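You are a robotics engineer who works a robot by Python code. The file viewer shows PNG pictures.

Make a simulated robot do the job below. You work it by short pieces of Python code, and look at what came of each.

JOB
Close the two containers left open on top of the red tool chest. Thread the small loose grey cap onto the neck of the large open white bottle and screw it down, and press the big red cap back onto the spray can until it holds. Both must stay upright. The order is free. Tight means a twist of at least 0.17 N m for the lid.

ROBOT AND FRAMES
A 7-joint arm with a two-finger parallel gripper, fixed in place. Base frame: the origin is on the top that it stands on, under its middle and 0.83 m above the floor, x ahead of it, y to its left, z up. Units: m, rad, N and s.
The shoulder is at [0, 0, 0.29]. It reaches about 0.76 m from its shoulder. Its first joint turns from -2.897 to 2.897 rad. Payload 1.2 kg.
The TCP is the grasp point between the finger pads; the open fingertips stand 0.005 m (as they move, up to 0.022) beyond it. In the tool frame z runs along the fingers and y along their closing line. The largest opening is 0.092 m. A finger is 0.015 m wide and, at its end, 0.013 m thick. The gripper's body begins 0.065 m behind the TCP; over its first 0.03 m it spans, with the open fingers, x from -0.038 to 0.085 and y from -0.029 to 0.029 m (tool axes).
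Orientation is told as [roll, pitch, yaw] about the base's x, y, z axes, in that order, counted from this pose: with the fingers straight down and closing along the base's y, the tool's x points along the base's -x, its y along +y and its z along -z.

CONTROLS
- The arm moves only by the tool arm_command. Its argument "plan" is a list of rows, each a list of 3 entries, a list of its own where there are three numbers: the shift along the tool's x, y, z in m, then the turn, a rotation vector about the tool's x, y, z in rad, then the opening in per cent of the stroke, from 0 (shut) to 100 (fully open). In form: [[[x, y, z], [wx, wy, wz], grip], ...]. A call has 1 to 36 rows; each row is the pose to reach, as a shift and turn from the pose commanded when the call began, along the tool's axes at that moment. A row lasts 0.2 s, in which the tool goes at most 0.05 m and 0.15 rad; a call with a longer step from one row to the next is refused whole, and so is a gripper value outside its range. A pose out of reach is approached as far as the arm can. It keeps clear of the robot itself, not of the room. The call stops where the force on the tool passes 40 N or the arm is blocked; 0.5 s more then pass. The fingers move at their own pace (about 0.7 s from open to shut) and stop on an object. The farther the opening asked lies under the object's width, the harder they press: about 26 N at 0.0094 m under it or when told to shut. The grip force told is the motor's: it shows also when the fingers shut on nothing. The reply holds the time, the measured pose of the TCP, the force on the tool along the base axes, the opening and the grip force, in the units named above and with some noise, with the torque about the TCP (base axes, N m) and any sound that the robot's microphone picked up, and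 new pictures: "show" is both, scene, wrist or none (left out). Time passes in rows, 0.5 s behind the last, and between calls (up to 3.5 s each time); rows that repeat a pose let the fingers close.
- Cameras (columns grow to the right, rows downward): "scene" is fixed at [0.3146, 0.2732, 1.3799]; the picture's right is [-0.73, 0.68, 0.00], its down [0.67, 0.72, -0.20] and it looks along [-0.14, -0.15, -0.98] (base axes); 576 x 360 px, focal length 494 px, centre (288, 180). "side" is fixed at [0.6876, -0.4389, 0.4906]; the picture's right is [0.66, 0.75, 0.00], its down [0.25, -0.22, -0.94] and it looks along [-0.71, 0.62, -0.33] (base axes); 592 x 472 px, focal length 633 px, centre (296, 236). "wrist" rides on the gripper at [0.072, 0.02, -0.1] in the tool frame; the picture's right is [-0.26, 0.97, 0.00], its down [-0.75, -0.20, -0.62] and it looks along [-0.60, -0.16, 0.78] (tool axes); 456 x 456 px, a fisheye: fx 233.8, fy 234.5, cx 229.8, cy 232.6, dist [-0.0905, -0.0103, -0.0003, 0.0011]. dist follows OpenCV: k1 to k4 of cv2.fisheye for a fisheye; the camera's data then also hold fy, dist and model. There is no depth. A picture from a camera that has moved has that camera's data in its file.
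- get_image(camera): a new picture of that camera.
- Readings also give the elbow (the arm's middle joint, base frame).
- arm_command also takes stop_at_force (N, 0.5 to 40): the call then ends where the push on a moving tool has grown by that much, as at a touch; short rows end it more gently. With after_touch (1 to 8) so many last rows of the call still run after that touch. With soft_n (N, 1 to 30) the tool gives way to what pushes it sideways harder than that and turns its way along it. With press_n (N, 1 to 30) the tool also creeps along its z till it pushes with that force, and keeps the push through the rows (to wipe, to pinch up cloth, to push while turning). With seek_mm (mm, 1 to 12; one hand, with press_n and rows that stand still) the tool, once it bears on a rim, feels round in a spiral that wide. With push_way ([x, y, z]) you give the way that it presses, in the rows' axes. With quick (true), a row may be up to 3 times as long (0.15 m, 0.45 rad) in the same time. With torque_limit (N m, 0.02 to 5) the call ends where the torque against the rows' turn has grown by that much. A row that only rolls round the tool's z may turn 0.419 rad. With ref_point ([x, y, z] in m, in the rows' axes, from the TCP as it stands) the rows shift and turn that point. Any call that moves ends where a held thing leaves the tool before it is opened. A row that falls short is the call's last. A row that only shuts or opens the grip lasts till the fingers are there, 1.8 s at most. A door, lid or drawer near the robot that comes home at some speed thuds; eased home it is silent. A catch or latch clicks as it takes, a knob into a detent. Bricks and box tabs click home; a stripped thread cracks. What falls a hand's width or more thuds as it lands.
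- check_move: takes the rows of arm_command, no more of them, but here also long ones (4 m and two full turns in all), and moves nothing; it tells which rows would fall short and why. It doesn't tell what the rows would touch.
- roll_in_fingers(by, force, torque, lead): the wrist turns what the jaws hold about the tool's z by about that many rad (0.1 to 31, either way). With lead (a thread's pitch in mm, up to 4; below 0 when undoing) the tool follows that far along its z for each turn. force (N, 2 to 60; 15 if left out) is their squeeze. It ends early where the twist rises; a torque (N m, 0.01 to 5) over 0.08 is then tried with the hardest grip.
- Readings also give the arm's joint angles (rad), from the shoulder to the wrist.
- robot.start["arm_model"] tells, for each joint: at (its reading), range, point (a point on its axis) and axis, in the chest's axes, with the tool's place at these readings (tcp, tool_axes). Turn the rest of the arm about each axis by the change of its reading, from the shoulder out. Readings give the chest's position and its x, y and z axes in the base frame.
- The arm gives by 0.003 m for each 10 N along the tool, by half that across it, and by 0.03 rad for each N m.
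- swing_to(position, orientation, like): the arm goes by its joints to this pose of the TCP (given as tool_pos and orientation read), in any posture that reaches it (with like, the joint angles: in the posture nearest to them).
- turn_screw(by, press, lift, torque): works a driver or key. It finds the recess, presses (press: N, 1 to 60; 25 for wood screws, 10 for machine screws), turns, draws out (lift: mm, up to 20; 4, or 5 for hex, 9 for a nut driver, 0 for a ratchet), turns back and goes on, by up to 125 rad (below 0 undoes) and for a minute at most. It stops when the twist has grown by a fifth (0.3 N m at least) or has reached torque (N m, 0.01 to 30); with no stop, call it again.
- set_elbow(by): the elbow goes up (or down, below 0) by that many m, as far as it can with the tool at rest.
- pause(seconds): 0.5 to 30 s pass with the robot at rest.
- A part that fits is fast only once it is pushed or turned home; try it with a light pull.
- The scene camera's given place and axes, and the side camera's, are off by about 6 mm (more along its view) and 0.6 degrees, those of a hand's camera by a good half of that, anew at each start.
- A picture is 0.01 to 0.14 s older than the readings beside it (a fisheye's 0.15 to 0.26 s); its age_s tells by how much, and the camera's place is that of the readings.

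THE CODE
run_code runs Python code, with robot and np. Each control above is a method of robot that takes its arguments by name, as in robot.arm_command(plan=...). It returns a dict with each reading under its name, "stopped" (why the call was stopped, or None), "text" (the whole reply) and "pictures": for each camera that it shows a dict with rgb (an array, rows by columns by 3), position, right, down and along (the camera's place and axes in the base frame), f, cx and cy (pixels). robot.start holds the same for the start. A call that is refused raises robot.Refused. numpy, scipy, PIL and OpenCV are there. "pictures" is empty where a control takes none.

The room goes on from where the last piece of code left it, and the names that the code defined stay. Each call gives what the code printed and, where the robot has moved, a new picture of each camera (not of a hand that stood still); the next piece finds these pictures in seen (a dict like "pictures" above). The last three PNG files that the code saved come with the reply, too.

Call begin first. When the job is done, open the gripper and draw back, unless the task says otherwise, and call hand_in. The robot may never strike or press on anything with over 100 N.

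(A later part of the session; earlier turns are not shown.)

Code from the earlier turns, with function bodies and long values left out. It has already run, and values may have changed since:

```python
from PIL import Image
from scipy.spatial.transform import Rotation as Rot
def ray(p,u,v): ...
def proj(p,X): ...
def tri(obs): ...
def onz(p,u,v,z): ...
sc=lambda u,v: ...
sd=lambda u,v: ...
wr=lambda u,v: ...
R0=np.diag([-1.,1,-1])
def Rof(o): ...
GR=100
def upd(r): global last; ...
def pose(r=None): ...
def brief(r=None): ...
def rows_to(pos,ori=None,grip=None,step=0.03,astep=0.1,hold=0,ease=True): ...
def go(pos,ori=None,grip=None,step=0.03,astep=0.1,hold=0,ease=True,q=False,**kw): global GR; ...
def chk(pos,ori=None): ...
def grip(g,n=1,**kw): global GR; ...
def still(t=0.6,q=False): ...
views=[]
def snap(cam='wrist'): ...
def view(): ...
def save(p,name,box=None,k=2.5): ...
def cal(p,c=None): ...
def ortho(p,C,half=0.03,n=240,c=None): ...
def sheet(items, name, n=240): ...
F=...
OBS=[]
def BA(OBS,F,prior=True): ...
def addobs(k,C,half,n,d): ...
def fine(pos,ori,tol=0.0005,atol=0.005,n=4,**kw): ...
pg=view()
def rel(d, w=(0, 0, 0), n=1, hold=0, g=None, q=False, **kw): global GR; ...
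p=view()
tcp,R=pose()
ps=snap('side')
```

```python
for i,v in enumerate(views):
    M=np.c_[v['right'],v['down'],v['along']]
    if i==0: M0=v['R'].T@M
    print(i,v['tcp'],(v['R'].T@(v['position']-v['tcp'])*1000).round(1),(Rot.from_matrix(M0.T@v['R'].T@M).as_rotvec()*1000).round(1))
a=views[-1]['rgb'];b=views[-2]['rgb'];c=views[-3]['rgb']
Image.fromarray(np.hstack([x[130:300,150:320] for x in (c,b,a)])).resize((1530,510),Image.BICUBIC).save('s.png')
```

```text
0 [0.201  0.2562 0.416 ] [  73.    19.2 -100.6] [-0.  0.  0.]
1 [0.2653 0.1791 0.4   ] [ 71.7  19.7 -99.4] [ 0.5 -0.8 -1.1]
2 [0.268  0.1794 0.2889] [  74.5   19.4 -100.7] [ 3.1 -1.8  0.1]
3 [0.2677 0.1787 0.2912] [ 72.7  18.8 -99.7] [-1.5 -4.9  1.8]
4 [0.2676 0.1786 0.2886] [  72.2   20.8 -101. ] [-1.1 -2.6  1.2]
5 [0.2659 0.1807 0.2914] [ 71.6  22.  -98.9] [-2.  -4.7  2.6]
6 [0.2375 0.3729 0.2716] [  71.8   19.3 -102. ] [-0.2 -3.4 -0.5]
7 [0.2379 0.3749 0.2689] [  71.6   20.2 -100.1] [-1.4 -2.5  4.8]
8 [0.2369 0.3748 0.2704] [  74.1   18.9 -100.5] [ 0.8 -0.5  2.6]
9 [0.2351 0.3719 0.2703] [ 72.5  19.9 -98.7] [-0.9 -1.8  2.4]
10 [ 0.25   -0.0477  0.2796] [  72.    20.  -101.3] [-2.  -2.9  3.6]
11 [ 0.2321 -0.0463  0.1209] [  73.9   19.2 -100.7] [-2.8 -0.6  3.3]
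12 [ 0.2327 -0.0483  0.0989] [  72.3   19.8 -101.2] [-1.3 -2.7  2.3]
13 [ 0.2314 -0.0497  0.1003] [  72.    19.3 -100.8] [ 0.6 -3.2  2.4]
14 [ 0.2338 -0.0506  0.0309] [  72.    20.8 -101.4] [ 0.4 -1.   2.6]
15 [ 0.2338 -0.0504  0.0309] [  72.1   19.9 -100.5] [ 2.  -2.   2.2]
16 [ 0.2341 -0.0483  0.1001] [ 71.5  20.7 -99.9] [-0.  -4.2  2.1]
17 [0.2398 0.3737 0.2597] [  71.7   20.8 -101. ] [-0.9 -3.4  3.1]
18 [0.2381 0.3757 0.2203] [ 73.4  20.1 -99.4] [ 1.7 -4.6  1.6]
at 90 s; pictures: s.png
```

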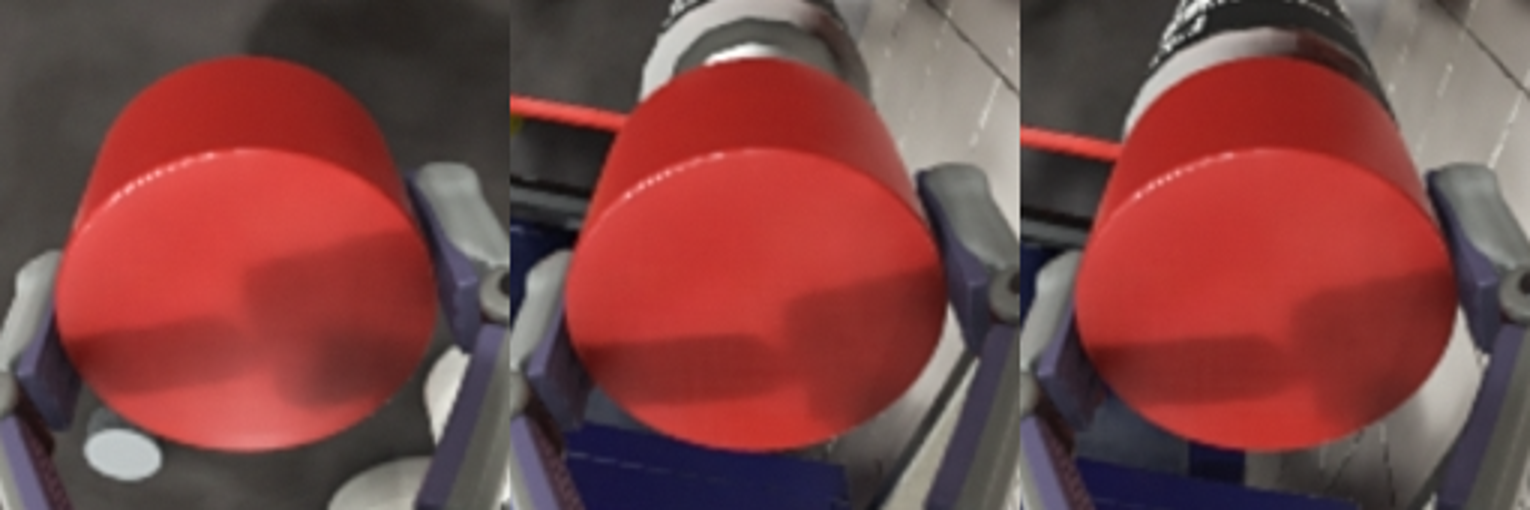

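```python
Ms=[v['R'].T@np.c_[v['right'],v['down'],v['along']] for v in views]
MC=Rot.from_matrix(np.array(Ms)).mean().as_matrix()
PC=np.mean([v['R'].T@(v['position']-v['tcp']) for v in views],axis=0);print(PC)
import copy
orig=views
alt=[]
for v in views:
    q=dict(v);q['position']=v['tcp']+v['R']@PC;q['right'],q['down'],q['along']=(v['R']@MC).T;alt.append(q)
views=alt; Ft=copy.deepcopy(F); BA(OBS,Ft); views=orig
def ctool(p):
    M=np.c_[p['right'],p['down'],p['along']];U,_,Vt=np.linalg.svd(M);M=U@Vt
    R=M@MC.T
    return p['position']-R@PC,R
for v in views[-4:]:
    t,R=ctool(v);print(v['tcp'],t,Rot.from_matrix(R@R0).as_euler('xyz'))
row=[]
for v in views[-3:]:
    t,R=ctool(v); row.append((v,t+R@np.array([0,0.0012,-0.0145]),0.05,[0.0315]))
row2=[]
for v in views[-3:]:
    t,R=ctool(v); row2.append((v,t+R@np.array([0,0.0012,0.031]),0.05,[0.033]))
sheet([row,row2],'s.png',n=500)
```

```text
[ 0.0725  0.0199 -0.1004]
cal [-0.0013  0.0003  0.0003 -0.0059 -0.0004 -0.0032] [0.0004 0.0019 0.0024 0.0013 0.0013 0.0013] rms px 0.571867764581182
black [0.2079 0.109  0.1751] [0.0003 0.0004 0.0033]
grey [0.3535 0.0568 0.0192] [0.0004 0.0004 0.0031]
neck [0.2705 0.1716 0.2127] [0.0002 0.0003 0.0031]
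noz [0.2384 0.374  0.2052] [0.0003 0.0002 0.0031]
red [ 0.2337 -0.0487  0.0458] [0.0003 0.0003 0.0031]
ring [0.2388 0.3739 0.1777] [0.0002 0.0002 0.0031]
[ 0.2338 -0.0504  0.0309] [ 0.2338 -0.0503  0.0308] [ 0.0021 -0.004   1.3051]
[ 0.2341 -0.0483  0.1001] [ 0.2338 -0.0473  0.0995] [0.0039 0.0036 1.2958]
[0.2398 0.3737 0.2597] [0.2393 0.3747 0.2604] [0.0039 0.0003 1.2945]
[0.2381 0.3757 0.2203] [0.2378 0.3745 0.2192] [0.0028 0.0034 1.295 ]
at 90 s; pictures: s.png
```

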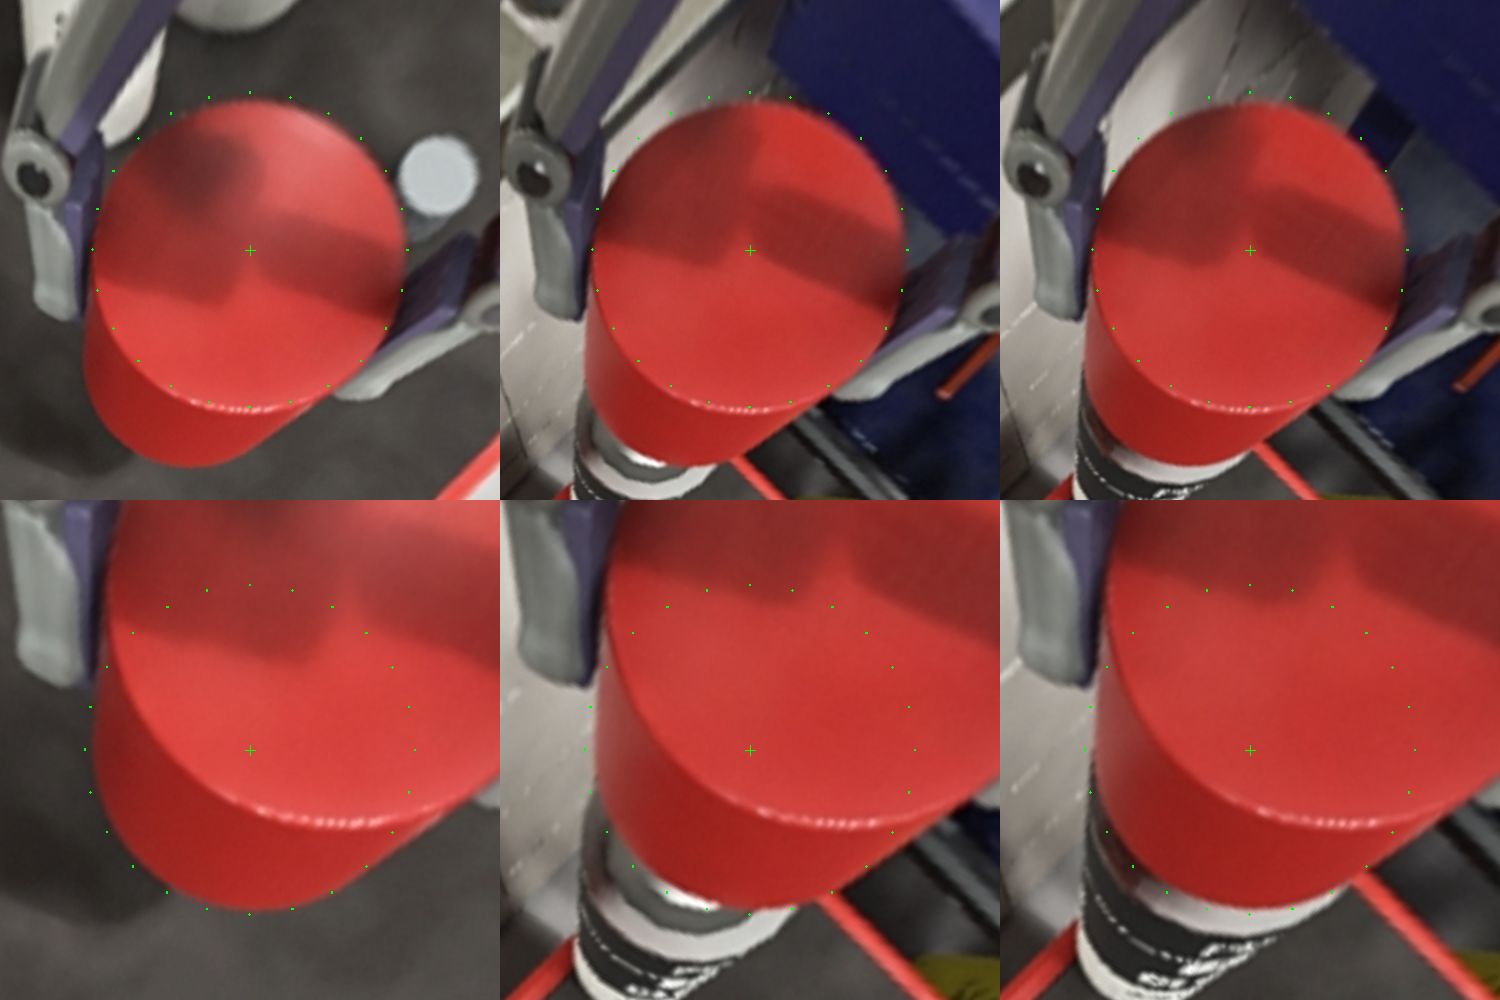

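```python
rel([0.0009,0.0,-0.001],n=1,hold=2)
rel([0,0,-0.016],n=16,stop_at_force=4)
still(1)
p=view(); t,R=ctool(p); print(t)
ps=snap('side'); save(ps,'side.png',(470,160,570,280),8)
save(p,'w.png',(140,90,330,300),4)
```

```text
{'clock': 90.3, 'tool_pos': [0.2392, 0.3727, 0.2195], 'orientation': [0.004, 0.001, 1.296], 'ft_force': [0.5, -0.1, -0.6], 'wrist_torque': [-0.02, -0.01, -0.03], 'opening': 0.0648, 'finger_force': 25.9, 'joint angles': [-0.895, 0.618, 0.209, 1.428, 0.26, 1.096, -0.461], 'stopped': None}
   >> ['mean force: [-0.22, -0.06, -0.07]', "joints allow a turn about the tool's z of: [4.189, -3.316]"]
{'clock': 93.9, 'tool_pos': [0.2403, 0.374, 0.2047], 'orientation': [0.004, 0.001, 1.296], 'ft_force': [-0.8, 0.3, -0.4], 'wrist_torque': [0.0, 0.01, 0.0], 'opening': 0.0648, 'finger_force': 25.3, 'joint angles': [-0.89, 0.641, 0.215, 1.449, 0.253, 1.052, -0.454], 'stopped': None}
   >> ["joints allow a turn about the tool's z of: [4.014, -3.316]"]
{'clock': 94.9, 'tool_pos': [0.2405, 0.3739, 0.2046], 'orientation': [0.004, 0.001, 1.296], 'ft_force': [0.7, -0.6, -0.3], 'wrist_torque': [0.02, -0.03, 0.01], 'opening': 0.0648, 'finger_force': 26.0, 'joint angles': [-0.888, 0.641, 0.215, 1.449, 0.253, 1.052, -0.454], 'stopped': None}
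   >> ['mean force: [0.05, 0.19, 0.03]']
[0.2398 0.3752 0.2039]
at 95 s; pictures: scene, wrist, side, side.png, w.png
```

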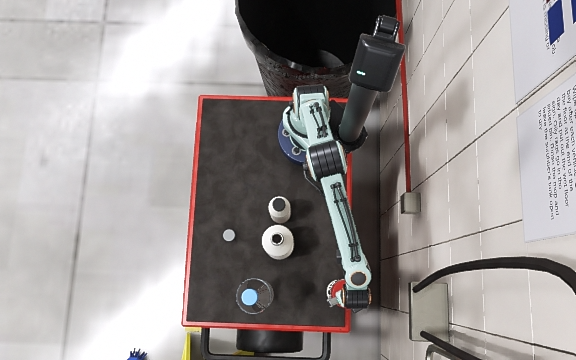

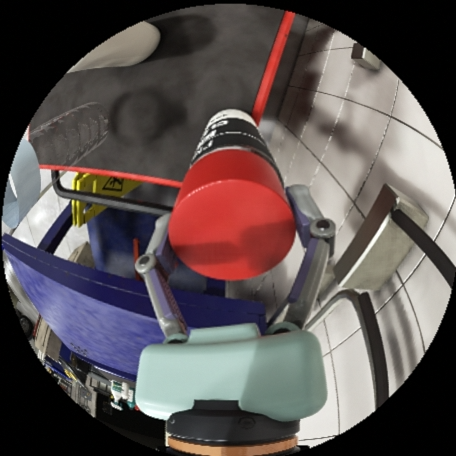

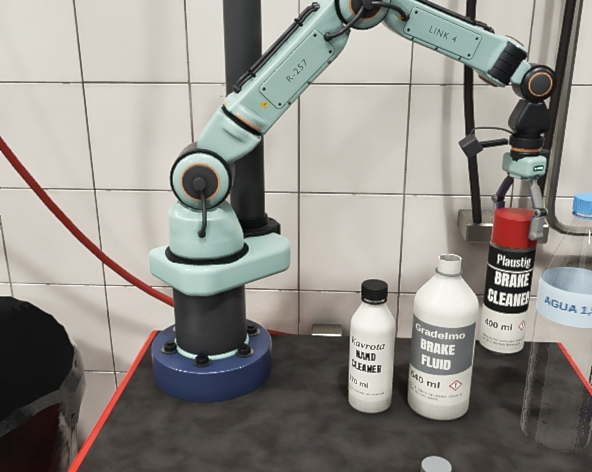

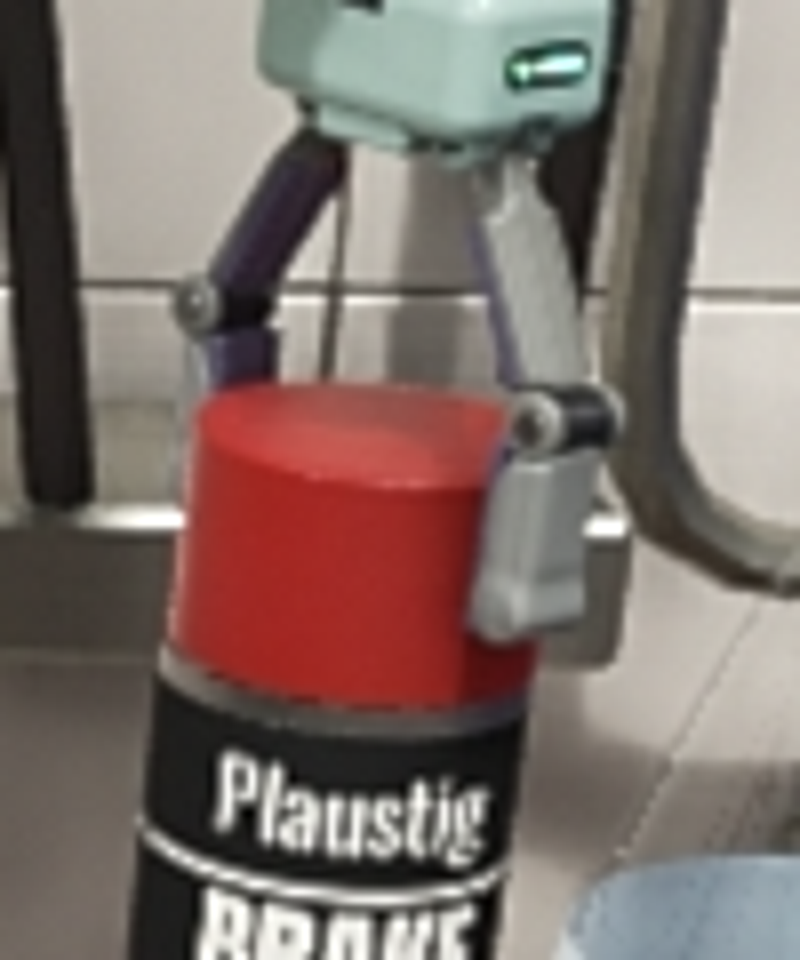

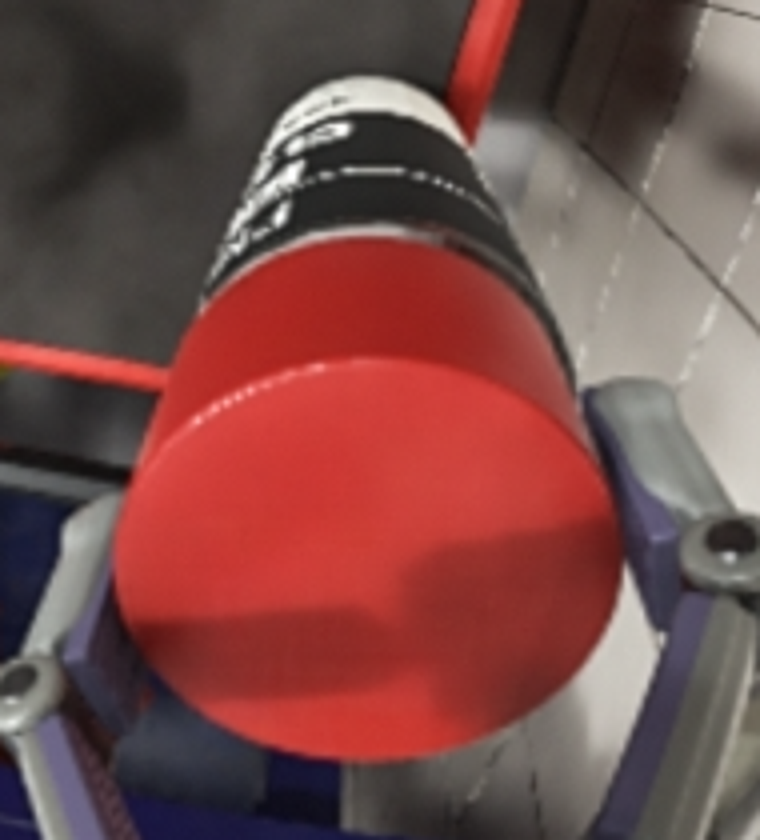

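```python
rel([-0.0006,-0.0003,0],n=1,hold=2)
rel([0,0,-0.008],n=12,stop_at_force=4)
still(1)
p=view(); t,R=ctool(p); print(t)
ps=snap('side'); save(ps,'side.png',(470,160,570,280),8)
save(p,'w.png',(140,90,330,300),4)
```

```text
{'clock': 96.0, 'tool_pos': [0.2386, 0.3739, 0.2034], 'orientation': [0.004, 0.001, 1.296], 'ft_force': [-0.9, 0.6, 0.5], 'wrist_torque': [-0.01, 0.02, 0.02], 'opening': 0.0648, 'finger_force': 25.9, 'joint angles': [-0.89, 0.637, 0.216, 1.454, 0.255, 1.051, -0.452], 'stopped': None}
   >> ['mean force: [0.12, -0.35, 0.29]', "joints allow a turn about the tool's z of: [4.014, -3.316]"]
{'clock': 97.3, 'tool_pos': [0.2386, 0.374, 0.2033], 'orientation': [0.004, 0.001, 1.296], 'ft_force': [0.5, -0.2, -0.2], 'wrist_torque': [0.03, 0.05, 0.0], 'opening': 0.0648, 'finger_force': 25.9, 'joint angles': [-0.89, 0.637, 0.216, 1.454, 0.253, 1.049, -0.45], 'stopped': "stopped in row 4: the force on the tool changed by as much as was asked; the commanded pose now lies on the row's line, as far along as the tool got"}
   >> ["joints allow a turn about the tool's z of: [4.014, -3.316]", "stopped in row 4: the force on the tool changed by as much as was asked; the commanded pose now lies on the row's line, as far along as the tool got"]
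{'clock': 98.3, 'tool_pos': [0.2386, 0.374, 0.2033], 'orientation': [0.004, 0.001, 1.296], 'ft_force': [0.6, 0.0, 0.5], 'wrist_torque': [-0.02, 0.03, 0.02], 'opening': 0.0648, 'finger_force': 26.2, 'joint angles': [-0.89, 0.639, 0.216, 1.454, 0.253, 1.049, -0.45], 'stopped': None}
   >> ['mean force: [0.18, -0.27, 0.71]']
[0.2374 0.3752 0.2043]
at 99 s; pictures: scene, wrist, side, side.png, w.png
```

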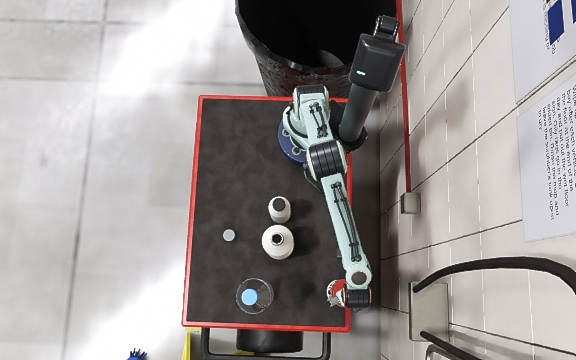

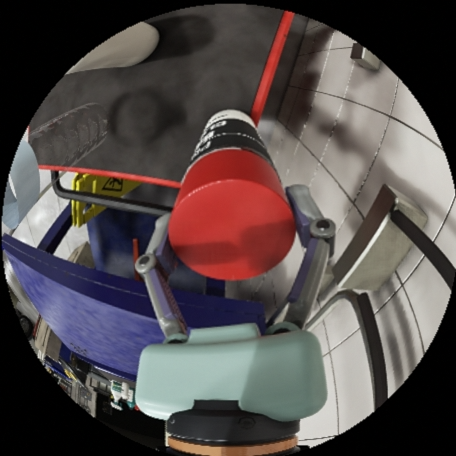

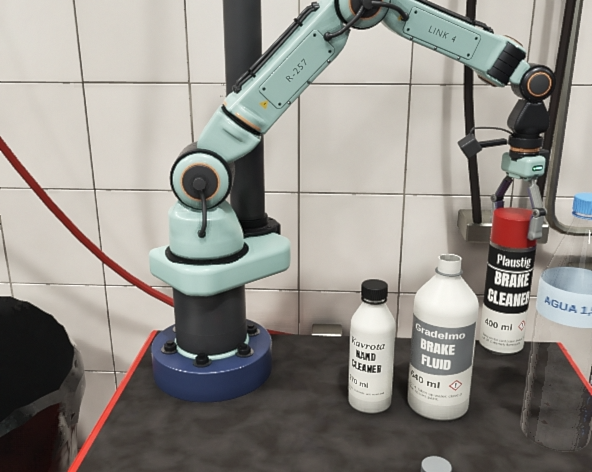

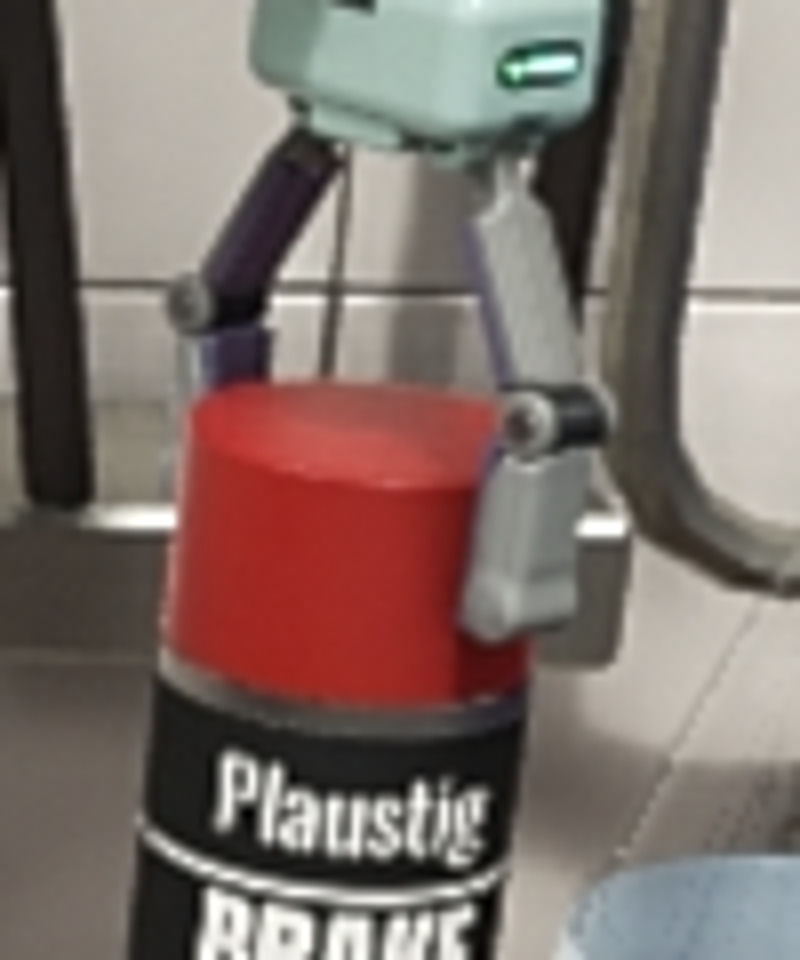

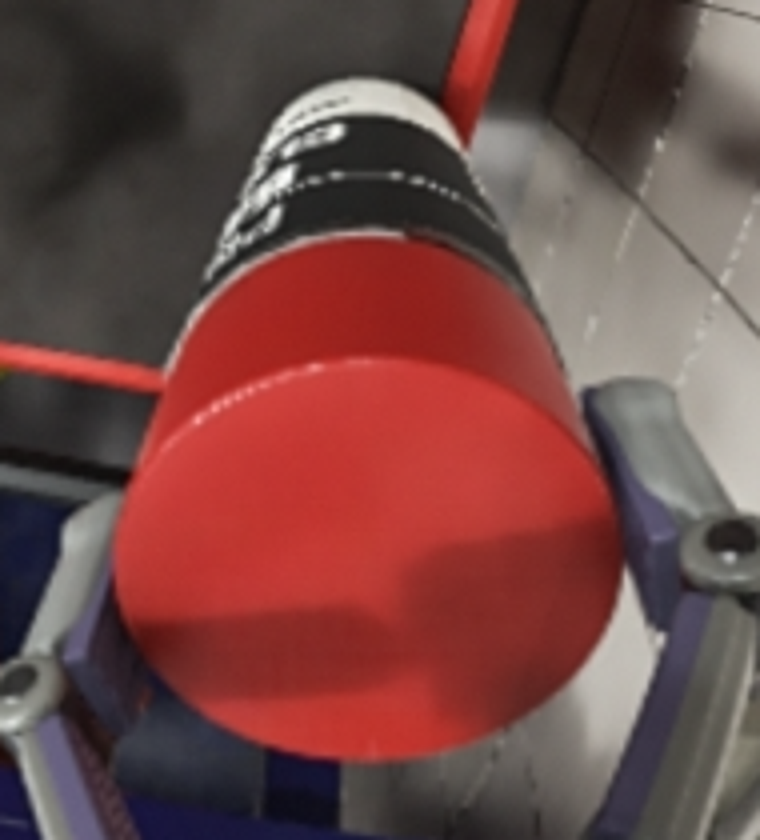

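```python
rel([0,0,0],n=10,press_n=12)
rel([0,0,0],n=12,press_n=22)
p=view(); t,R=ctool(p); print(t); brief()
ps=snap('side'); save(ps,'side.png',(470,160,570,280),8)
save(p,'w.png',(140,90,330,300),4)
```

```text
{'clock': 101.0, 'tool_pos': [0.2387, 0.3742, 0.203], 'orientation': [0.008, -0.002, 1.294], 'ft_force': [-1.0, -1.5, 11.6], 'wrist_torque': [0.02, 0.12, -0.03], 'opening': 0.0648, 'finger_force': 26.0, 'joint angles': [-0.887, 0.639, 0.22, 1.454, 0.25, 1.049, -0.449], 'stopped': None}
   >> ['mean force: [-1.06, -1.69, 11.31]', "joints allow a turn about the tool's z of: [4.014, -3.142]", 'heard: snap']
{'clock': 103.9, 'tool_pos': [0.2395, 0.3756, 0.1961], 'orientation': [0.003, -0.006, 1.288], 'ft_force': [0.5, 0.2, 17.2], 'wrist_torque': [0.04, 0.01, -0.12], 'opening': 0.0638, 'finger_force': 26.0, 'joint angles': [-0.885, 0.649, 0.222, 1.466, 0.25, 1.021, -0.44], 'stopped': None}
   >> ['mean force: [-1.01, -1.52, 18.29]', "joints allow a turn about the tool's z of: [4.014, -3.142]"]
[0.2386 0.3758 0.1966]
{'clock': 104.4, 'tool_pos': [0.2395, 0.3756, 0.1961], 'orientation': [0.002, -0.006, 1.29], 'ft_force': [0.2, -0.9, 17.0], 'wrist_torque': [0.06, 0.04, -0.13], 'opening': 0.0638, 'finger_force': 26.0, 'joint angles': [-0.885, 0.649, 0.222, 1.466, 0.25, 1.021, -0.442], 'stopped': None}
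   >> ['mean force: [0.11, -0.32, 17.86]']
at 104 s; pictures: scene, wrist, side, side.png, w.png
```

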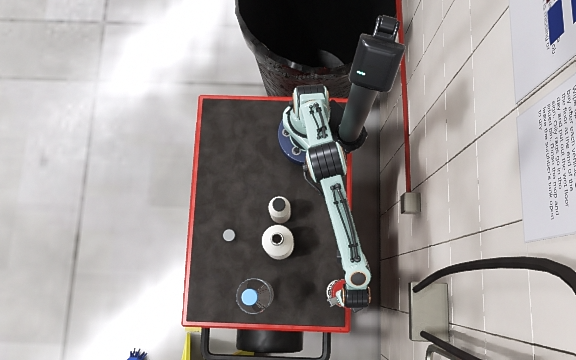

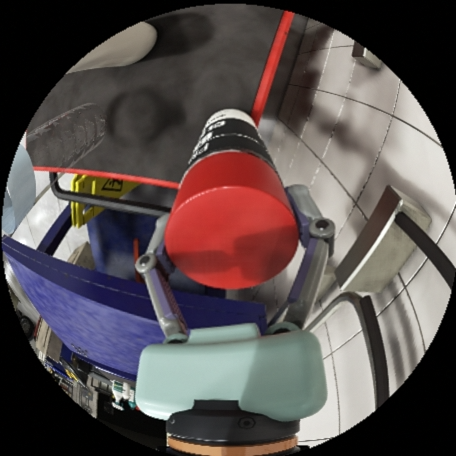

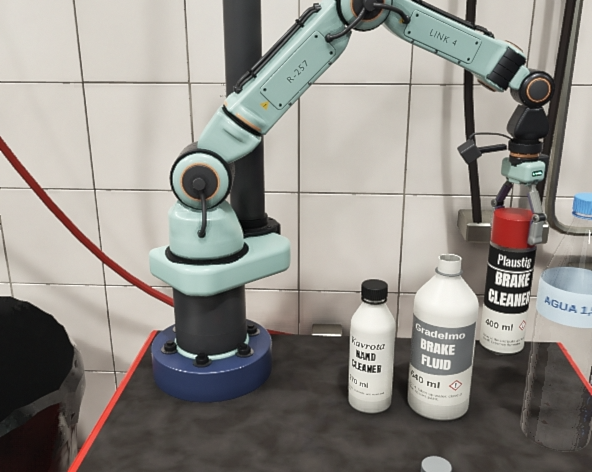

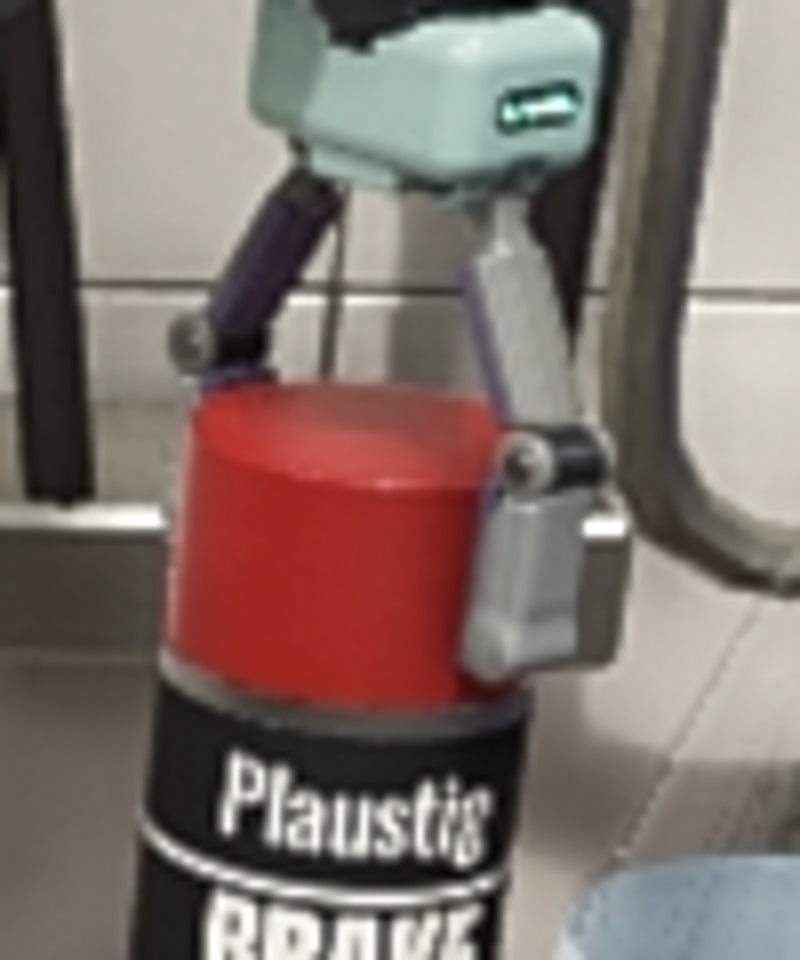

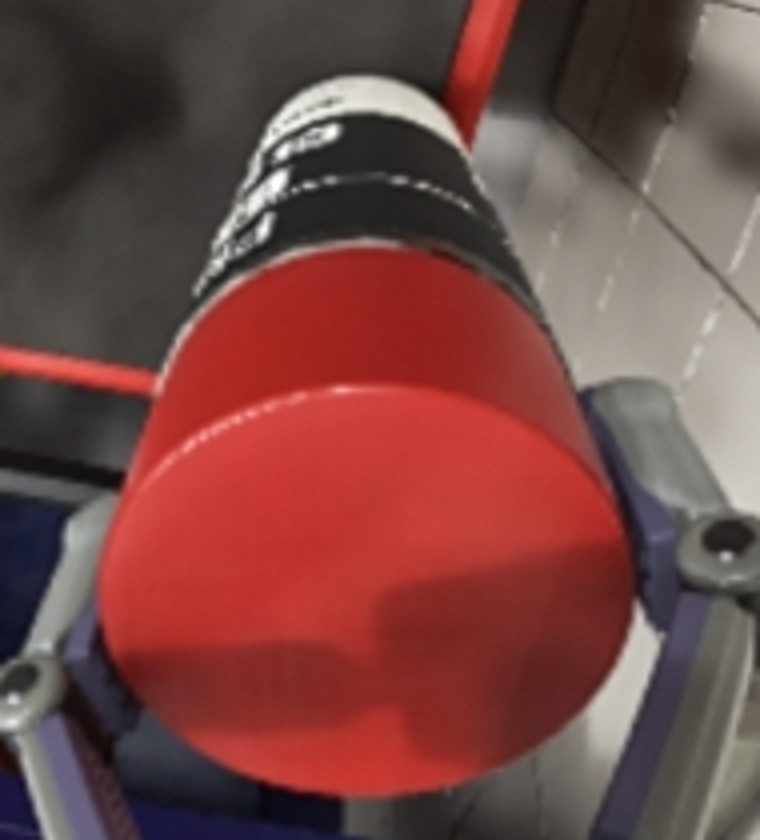

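```python
def meanF(t=1.0):
    r=upd(robot.pause(seconds=t))
    return np.array(r['mean force']),r
rel([0,0,0.003],n=3,hold=1,q=True)
for i in range(12):
    f,r=meanF(); print(r['tool_pos'],f,r['wrist_torque'],[l for l in r['text'].split('\n') if 'heard' in l])
    if f[2]<-1.5 or r['tool_pos'][2]>0.199: break
    r=rel([0,0,0.001 if f[2]>4 else 0.0005],n=1,hold=1,q=True)
    if 'heard' in r['text']: print(r['text'])
ps=snap('side'); save(ps,'side.png',(460,160,570,370),5)
```

```text
[0.2394, 0.3756, 0.1961] [0.92 0.82 9.44] [0.12, -0.1, -0.1] []
[0.2394, 0.3756, 0.1962] [0.88 1.27 6.92] [0.09, -0.23, -0.05] []
[0.2389, 0.3751, 0.1982] [0.87 0.92 6.2 ] [0.04, -0.36, 0.03] []
[0.2389, 0.375, 0.1984] [0.76 1.53 4.58] [0.06, -0.25, 0.05] []
[0.2388, 0.3746, 0.1984] [1.49 1.37 2.61] [0.09, -0.31, 0.05] []
[0.2393, 0.3736, 0.198] [1.2  0.81 0.59] [0.02, -0.33, 0.0] []
[0.2393, 0.3736, 0.198] [0.93 0.35 0.27] [0.0, -0.35, 0.04] []
[0.2394, 0.3736, 0.1983] [ 0.73  0.21 -2.05] [0.01, -0.14, 0.01] []
at 117 s; pictures: scene, wrist, side, side.png
```

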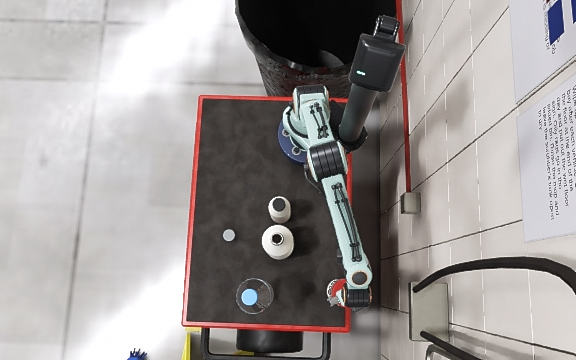

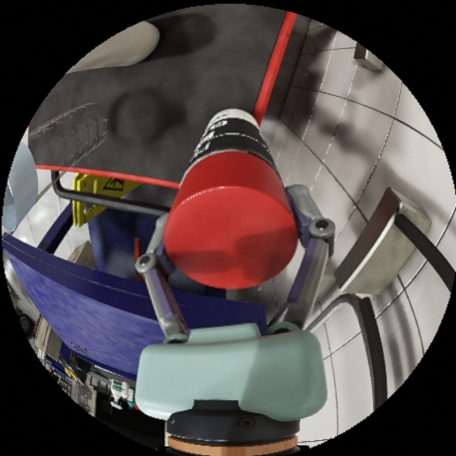

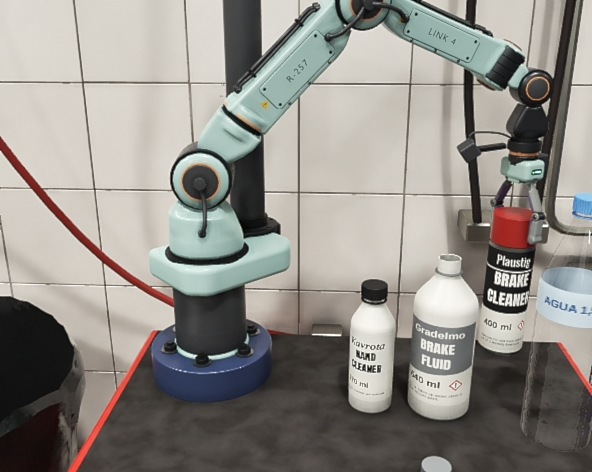

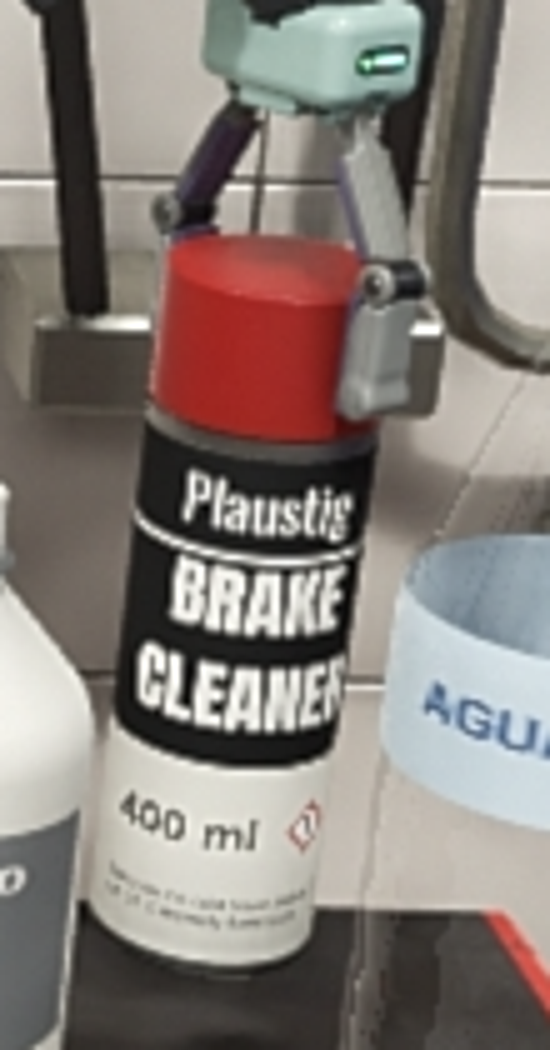

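```python
rel([0,0,-0.0008],n=1,hold=2)
grip(72,2); grip(100,2)
rel([0,0,0.08],n=8,stop_at_force=5)
p=view()
ps=snap('side'); save(ps,'side.png',(460,160,570,370),5)
sheet([[(p,np.array([0.238,0.3746,0.218]),0.05,[0.0315]),(p,F['ring'][0],0.05,[0.0335])]],'s.png',n=500)
```

```text
{'clock': 117.5, 'tool_pos': [0.2395, 0.3737, 0.1983], 'orientation': [-0.007, 0.0, 1.295], 'ft_force': [-0.3, -0.1, -0.9], 'wrist_torque': [-0.03, -0.14, 0.02], 'opening': 0.0644, 'finger_force': 25.8, 'joint angles': [-0.897, 0.644, 0.211, 1.464, 0.258, 1.028, -0.45], 'stopped': None}
   >> ['mean force: [0.48, 0.18, -0.16]', "joints allow a turn about the tool's z of: [4.014, -3.142]"]
{'clock': 118.4, 'tool_pos': [0.2374, 0.3746, 0.1969], 'orientation': [0.001, -0.003, 1.295], 'ft_force': [-1.1, -0.3, -0.9], 'wrist_torque': [-0.02, -0.02, -0.01], 'opening': 0.0664, 'finger_force': 0.2, 'joint angles': [-0.887, 0.644, 0.22, 1.47, 0.25, 1.023, -0.445], 'stopped': None}
   >> ['mean force: [-0.46, 0.09, 0.21]', "joints allow a turn about the tool's z of: [4.014, -3.142]"]
{'clock': 119.4, 'tool_pos': [0.2373, 0.3746, 0.1969], 'orientation': [0.001, -0.003, 1.295], 'ft_force': [0.1, -0.3, 0.1], 'wrist_torque': [-0.01, -0.02, -0.01], 'opening': 0.092, 'finger_force': 0.1, 'joint angles': [-0.887, 0.644, 0.22, 1.47, 0.25, 1.023, -0.445], 'stopped': None}
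   >> ['mean force: [-0.05, 0.32, -0.01]', "joints allow a turn about the tool's z of: [4.014, -3.142]"]
{'clock': 123.2, 'tool_pos': [0.2389, 0.3744, 0.2764], 'orientation': [0.001, -0.003, 1.295], 'ft_force': [-0.2, 0.6, 0.7], 'wrist_torque': [-0.01, 0.0, 0.0], 'opening': 0.092, 'finger_force': 0.0, 'joint angles': [-0.937, 0.559, 0.157, 1.302, 0.278, 1.272, -0.49], 'stopped': None}
   >> ["joints allow a turn about the tool's z of: [4.363, -3.665]"]
at 124 s; pictures: scene, wrist, side, side.png, s.png
```

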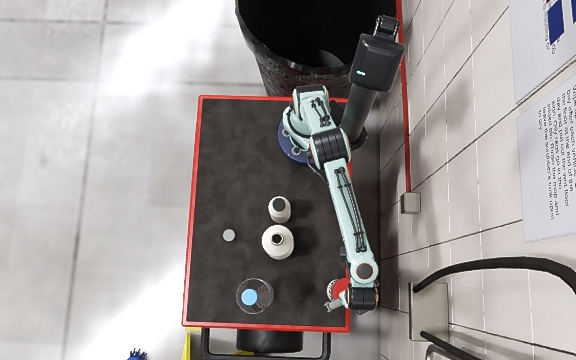

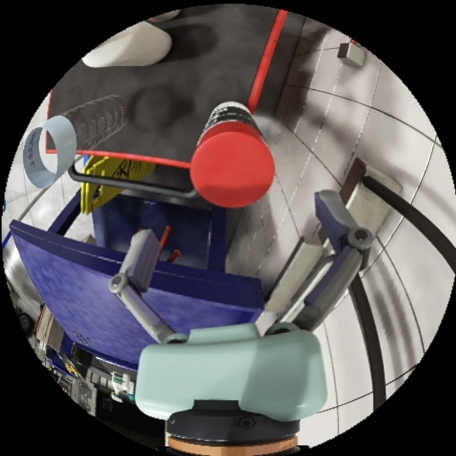

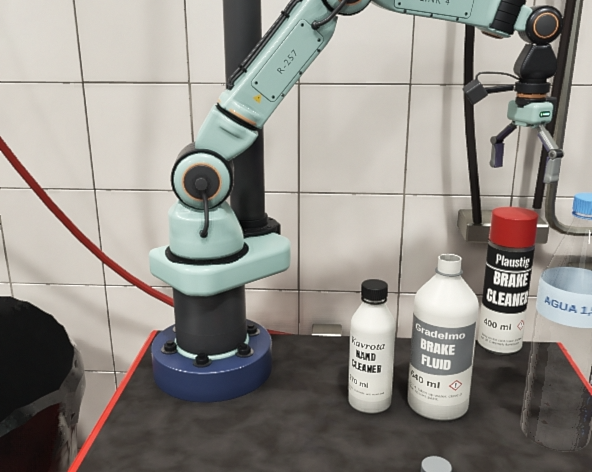

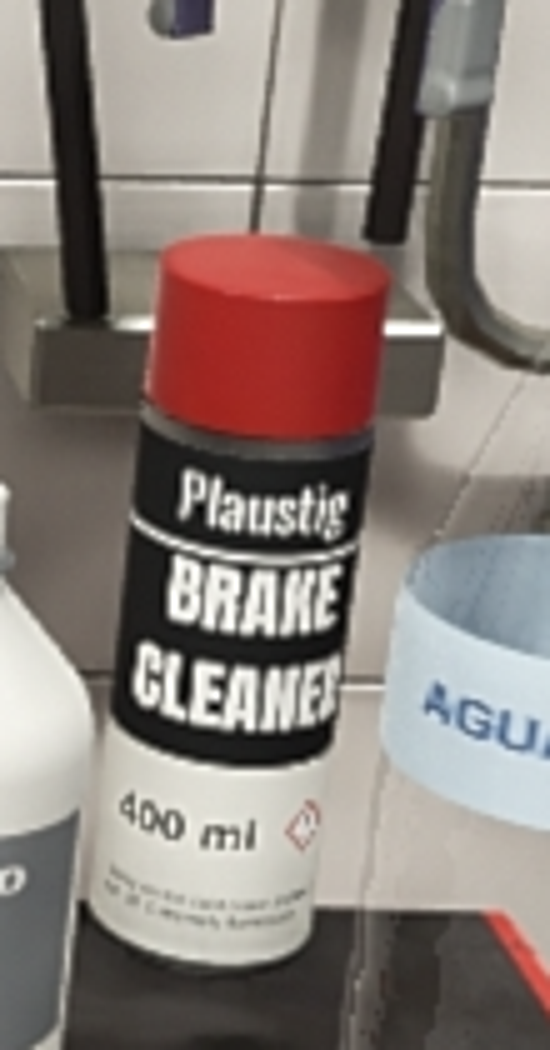

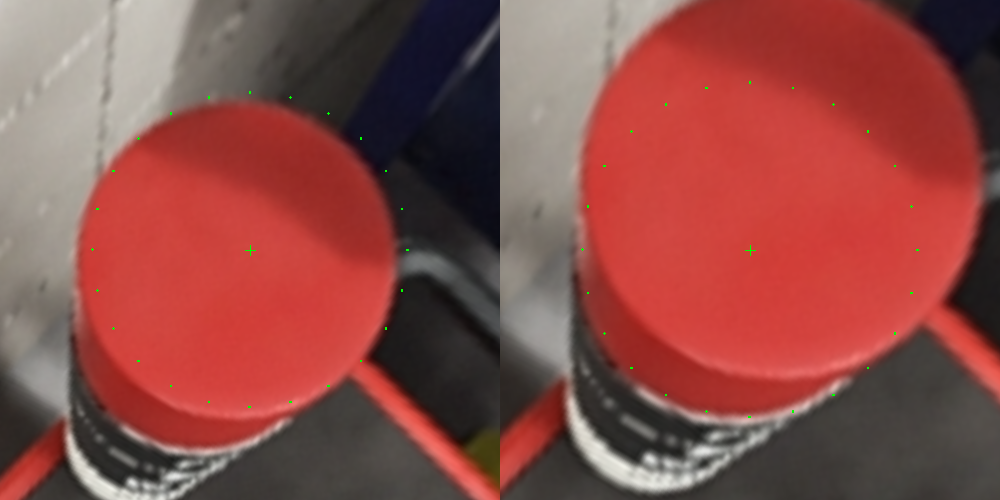

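```python
vs=[views[-1]]
go([0.238,0.3746,0.275],[0,0,2.8],astep=0.11,q=True); vs.append(view())
go([0.238,0.3746,0.275],[0,0,1.4],astep=0.11,q=True)
go([0.238,0.3746,0.275],[0,0,0.0],astep=0.11); vs.append(view())
sheet([[(v,np.array([0.2365,0.3738,0.218]),0.05,[0.0315]) for v in vs],[(v,np.array([0.2365,0.3738,0.176]),0.05,[0.0335]) for v in vs]],'s.png',n=480)
```

```text
{'clock': 136.2, 'tool_pos': [0.238, 0.3733, 0.2741], 'orientation': [-0.003, 0.002, -0.003], 'ft_force': [0.9, -0.3, 1.1], 'wrist_torque': [-0.01, 0.0, 0.02], 'opening': 0.092, 'finger_force': 0.0, 'joint angles': [-0.848, 0.604, 0.393, 1.258, 0.728, 1.239, 0.482], 'stopped': None}
   >> ["joints allow a turn about the tool's z of: [2.967, -5.061]"]
at 137 s; pictures: scene, wrist, side, s.png
```

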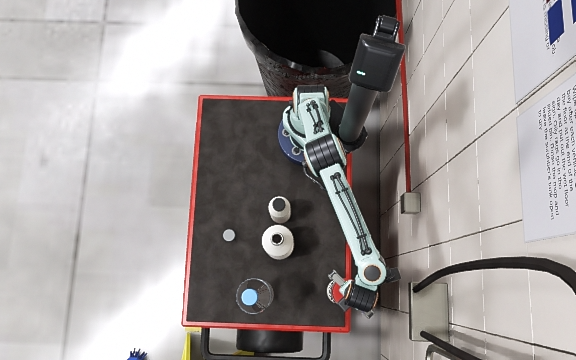

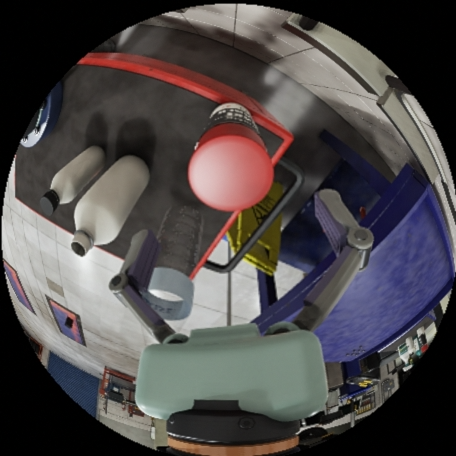

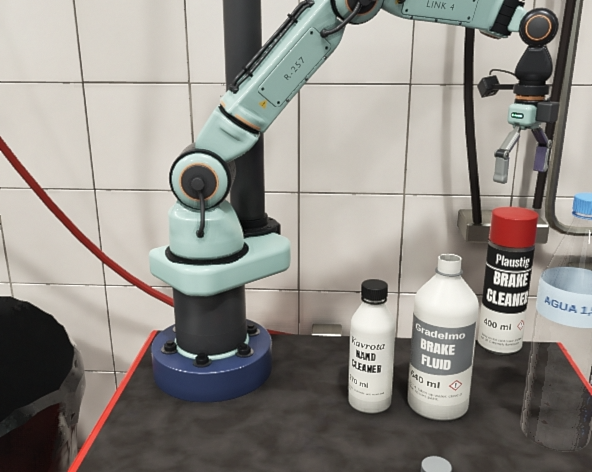

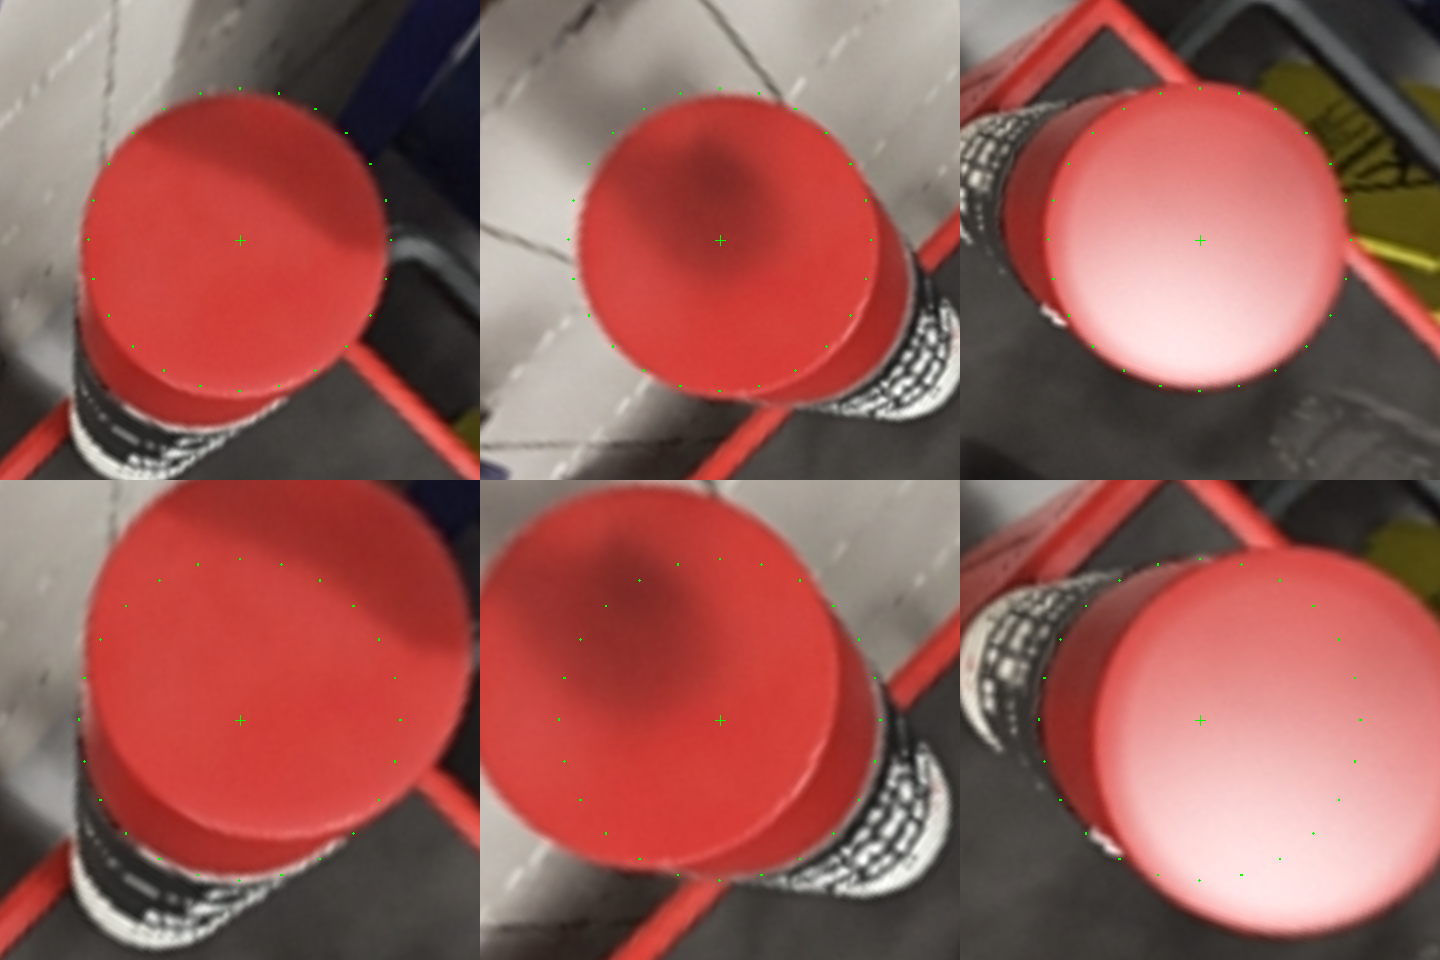

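```python
go([0.238,0.36,0.35],[0,0,0.3],q=True)
go([0.27,0.12,0.34],[0,0,0.8],q=True)
go([0.3526,0.04,0.28],[0,0,1.3],q=True)
go([0.3526,0.0566,0.16],[0,0,1.3],grip=60)
go([0.3526,0.0566,0.08],[0,0,1.3],step=0.015,stop_at_force=6); vs=[view()]
go([0.3526,0.0566,0.08],[0,0,2.7],astep=0.11); vs.append(view())
sheet([[(v,F['grey'][0],0.03,[0.0165]) for v in vs]],'s.png',n=480)
```

```text
{'clock': 144.3, 'tool_pos': [0.3497, 0.0536, 0.1597], 'orientation': [0.001, 0.0, 1.298], 'ft_force': [0.2, 0.2, -0.3], 'wrist_torque': [-0.02, 0.02, 0.02], 'opening': 0.0548, 'finger_force': 0.1, 'joint angles': [-0.061, 0.454, 0.129, 1.967, 0.079, 0.726, -1.171], 'stopped': None}
   >> ["joints allow a turn about the tool's z of: [4.363, -1.92]"]
{'clock': 148.0, 'tool_pos': [0.3552, 0.058, 0.0782], 'orientation': [0.001, 0.0, 1.298], 'ft_force': [-1.3, 0.1, -0.4], 'wrist_torque': [-0.02, -0.02, -0.01], 'opening': 0.0548, 'finger_force': 0.0, 'joint angles': [-0.082, 0.675, 0.117, 1.965, 0.086, 0.504, -1.166], 'stopped': None}
   >> ["joints allow a turn about the tool's z of: [4.363, -1.92]"]
{'clock': 152.4, 'tool_pos': [0.3527, 0.0577, 0.0821], 'orientation': [-0.004, 0.005, 2.703], 'ft_force': [0.2, 0.0, -0.2], 'wrist_torque': [-0.04, 0.0, 0.01], 'opening': 0.0548, 'finger_force': 0.1, 'joint angles': [-0.209, 0.66, -0.066, 1.984, -0.047, 0.49, -2.522], 'stopped': None}
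   >> ["joints allow a turn about the tool's z of: [5.76, -0.524]"]
at 153 s; pictures: scene, wrist, side, s.png
```

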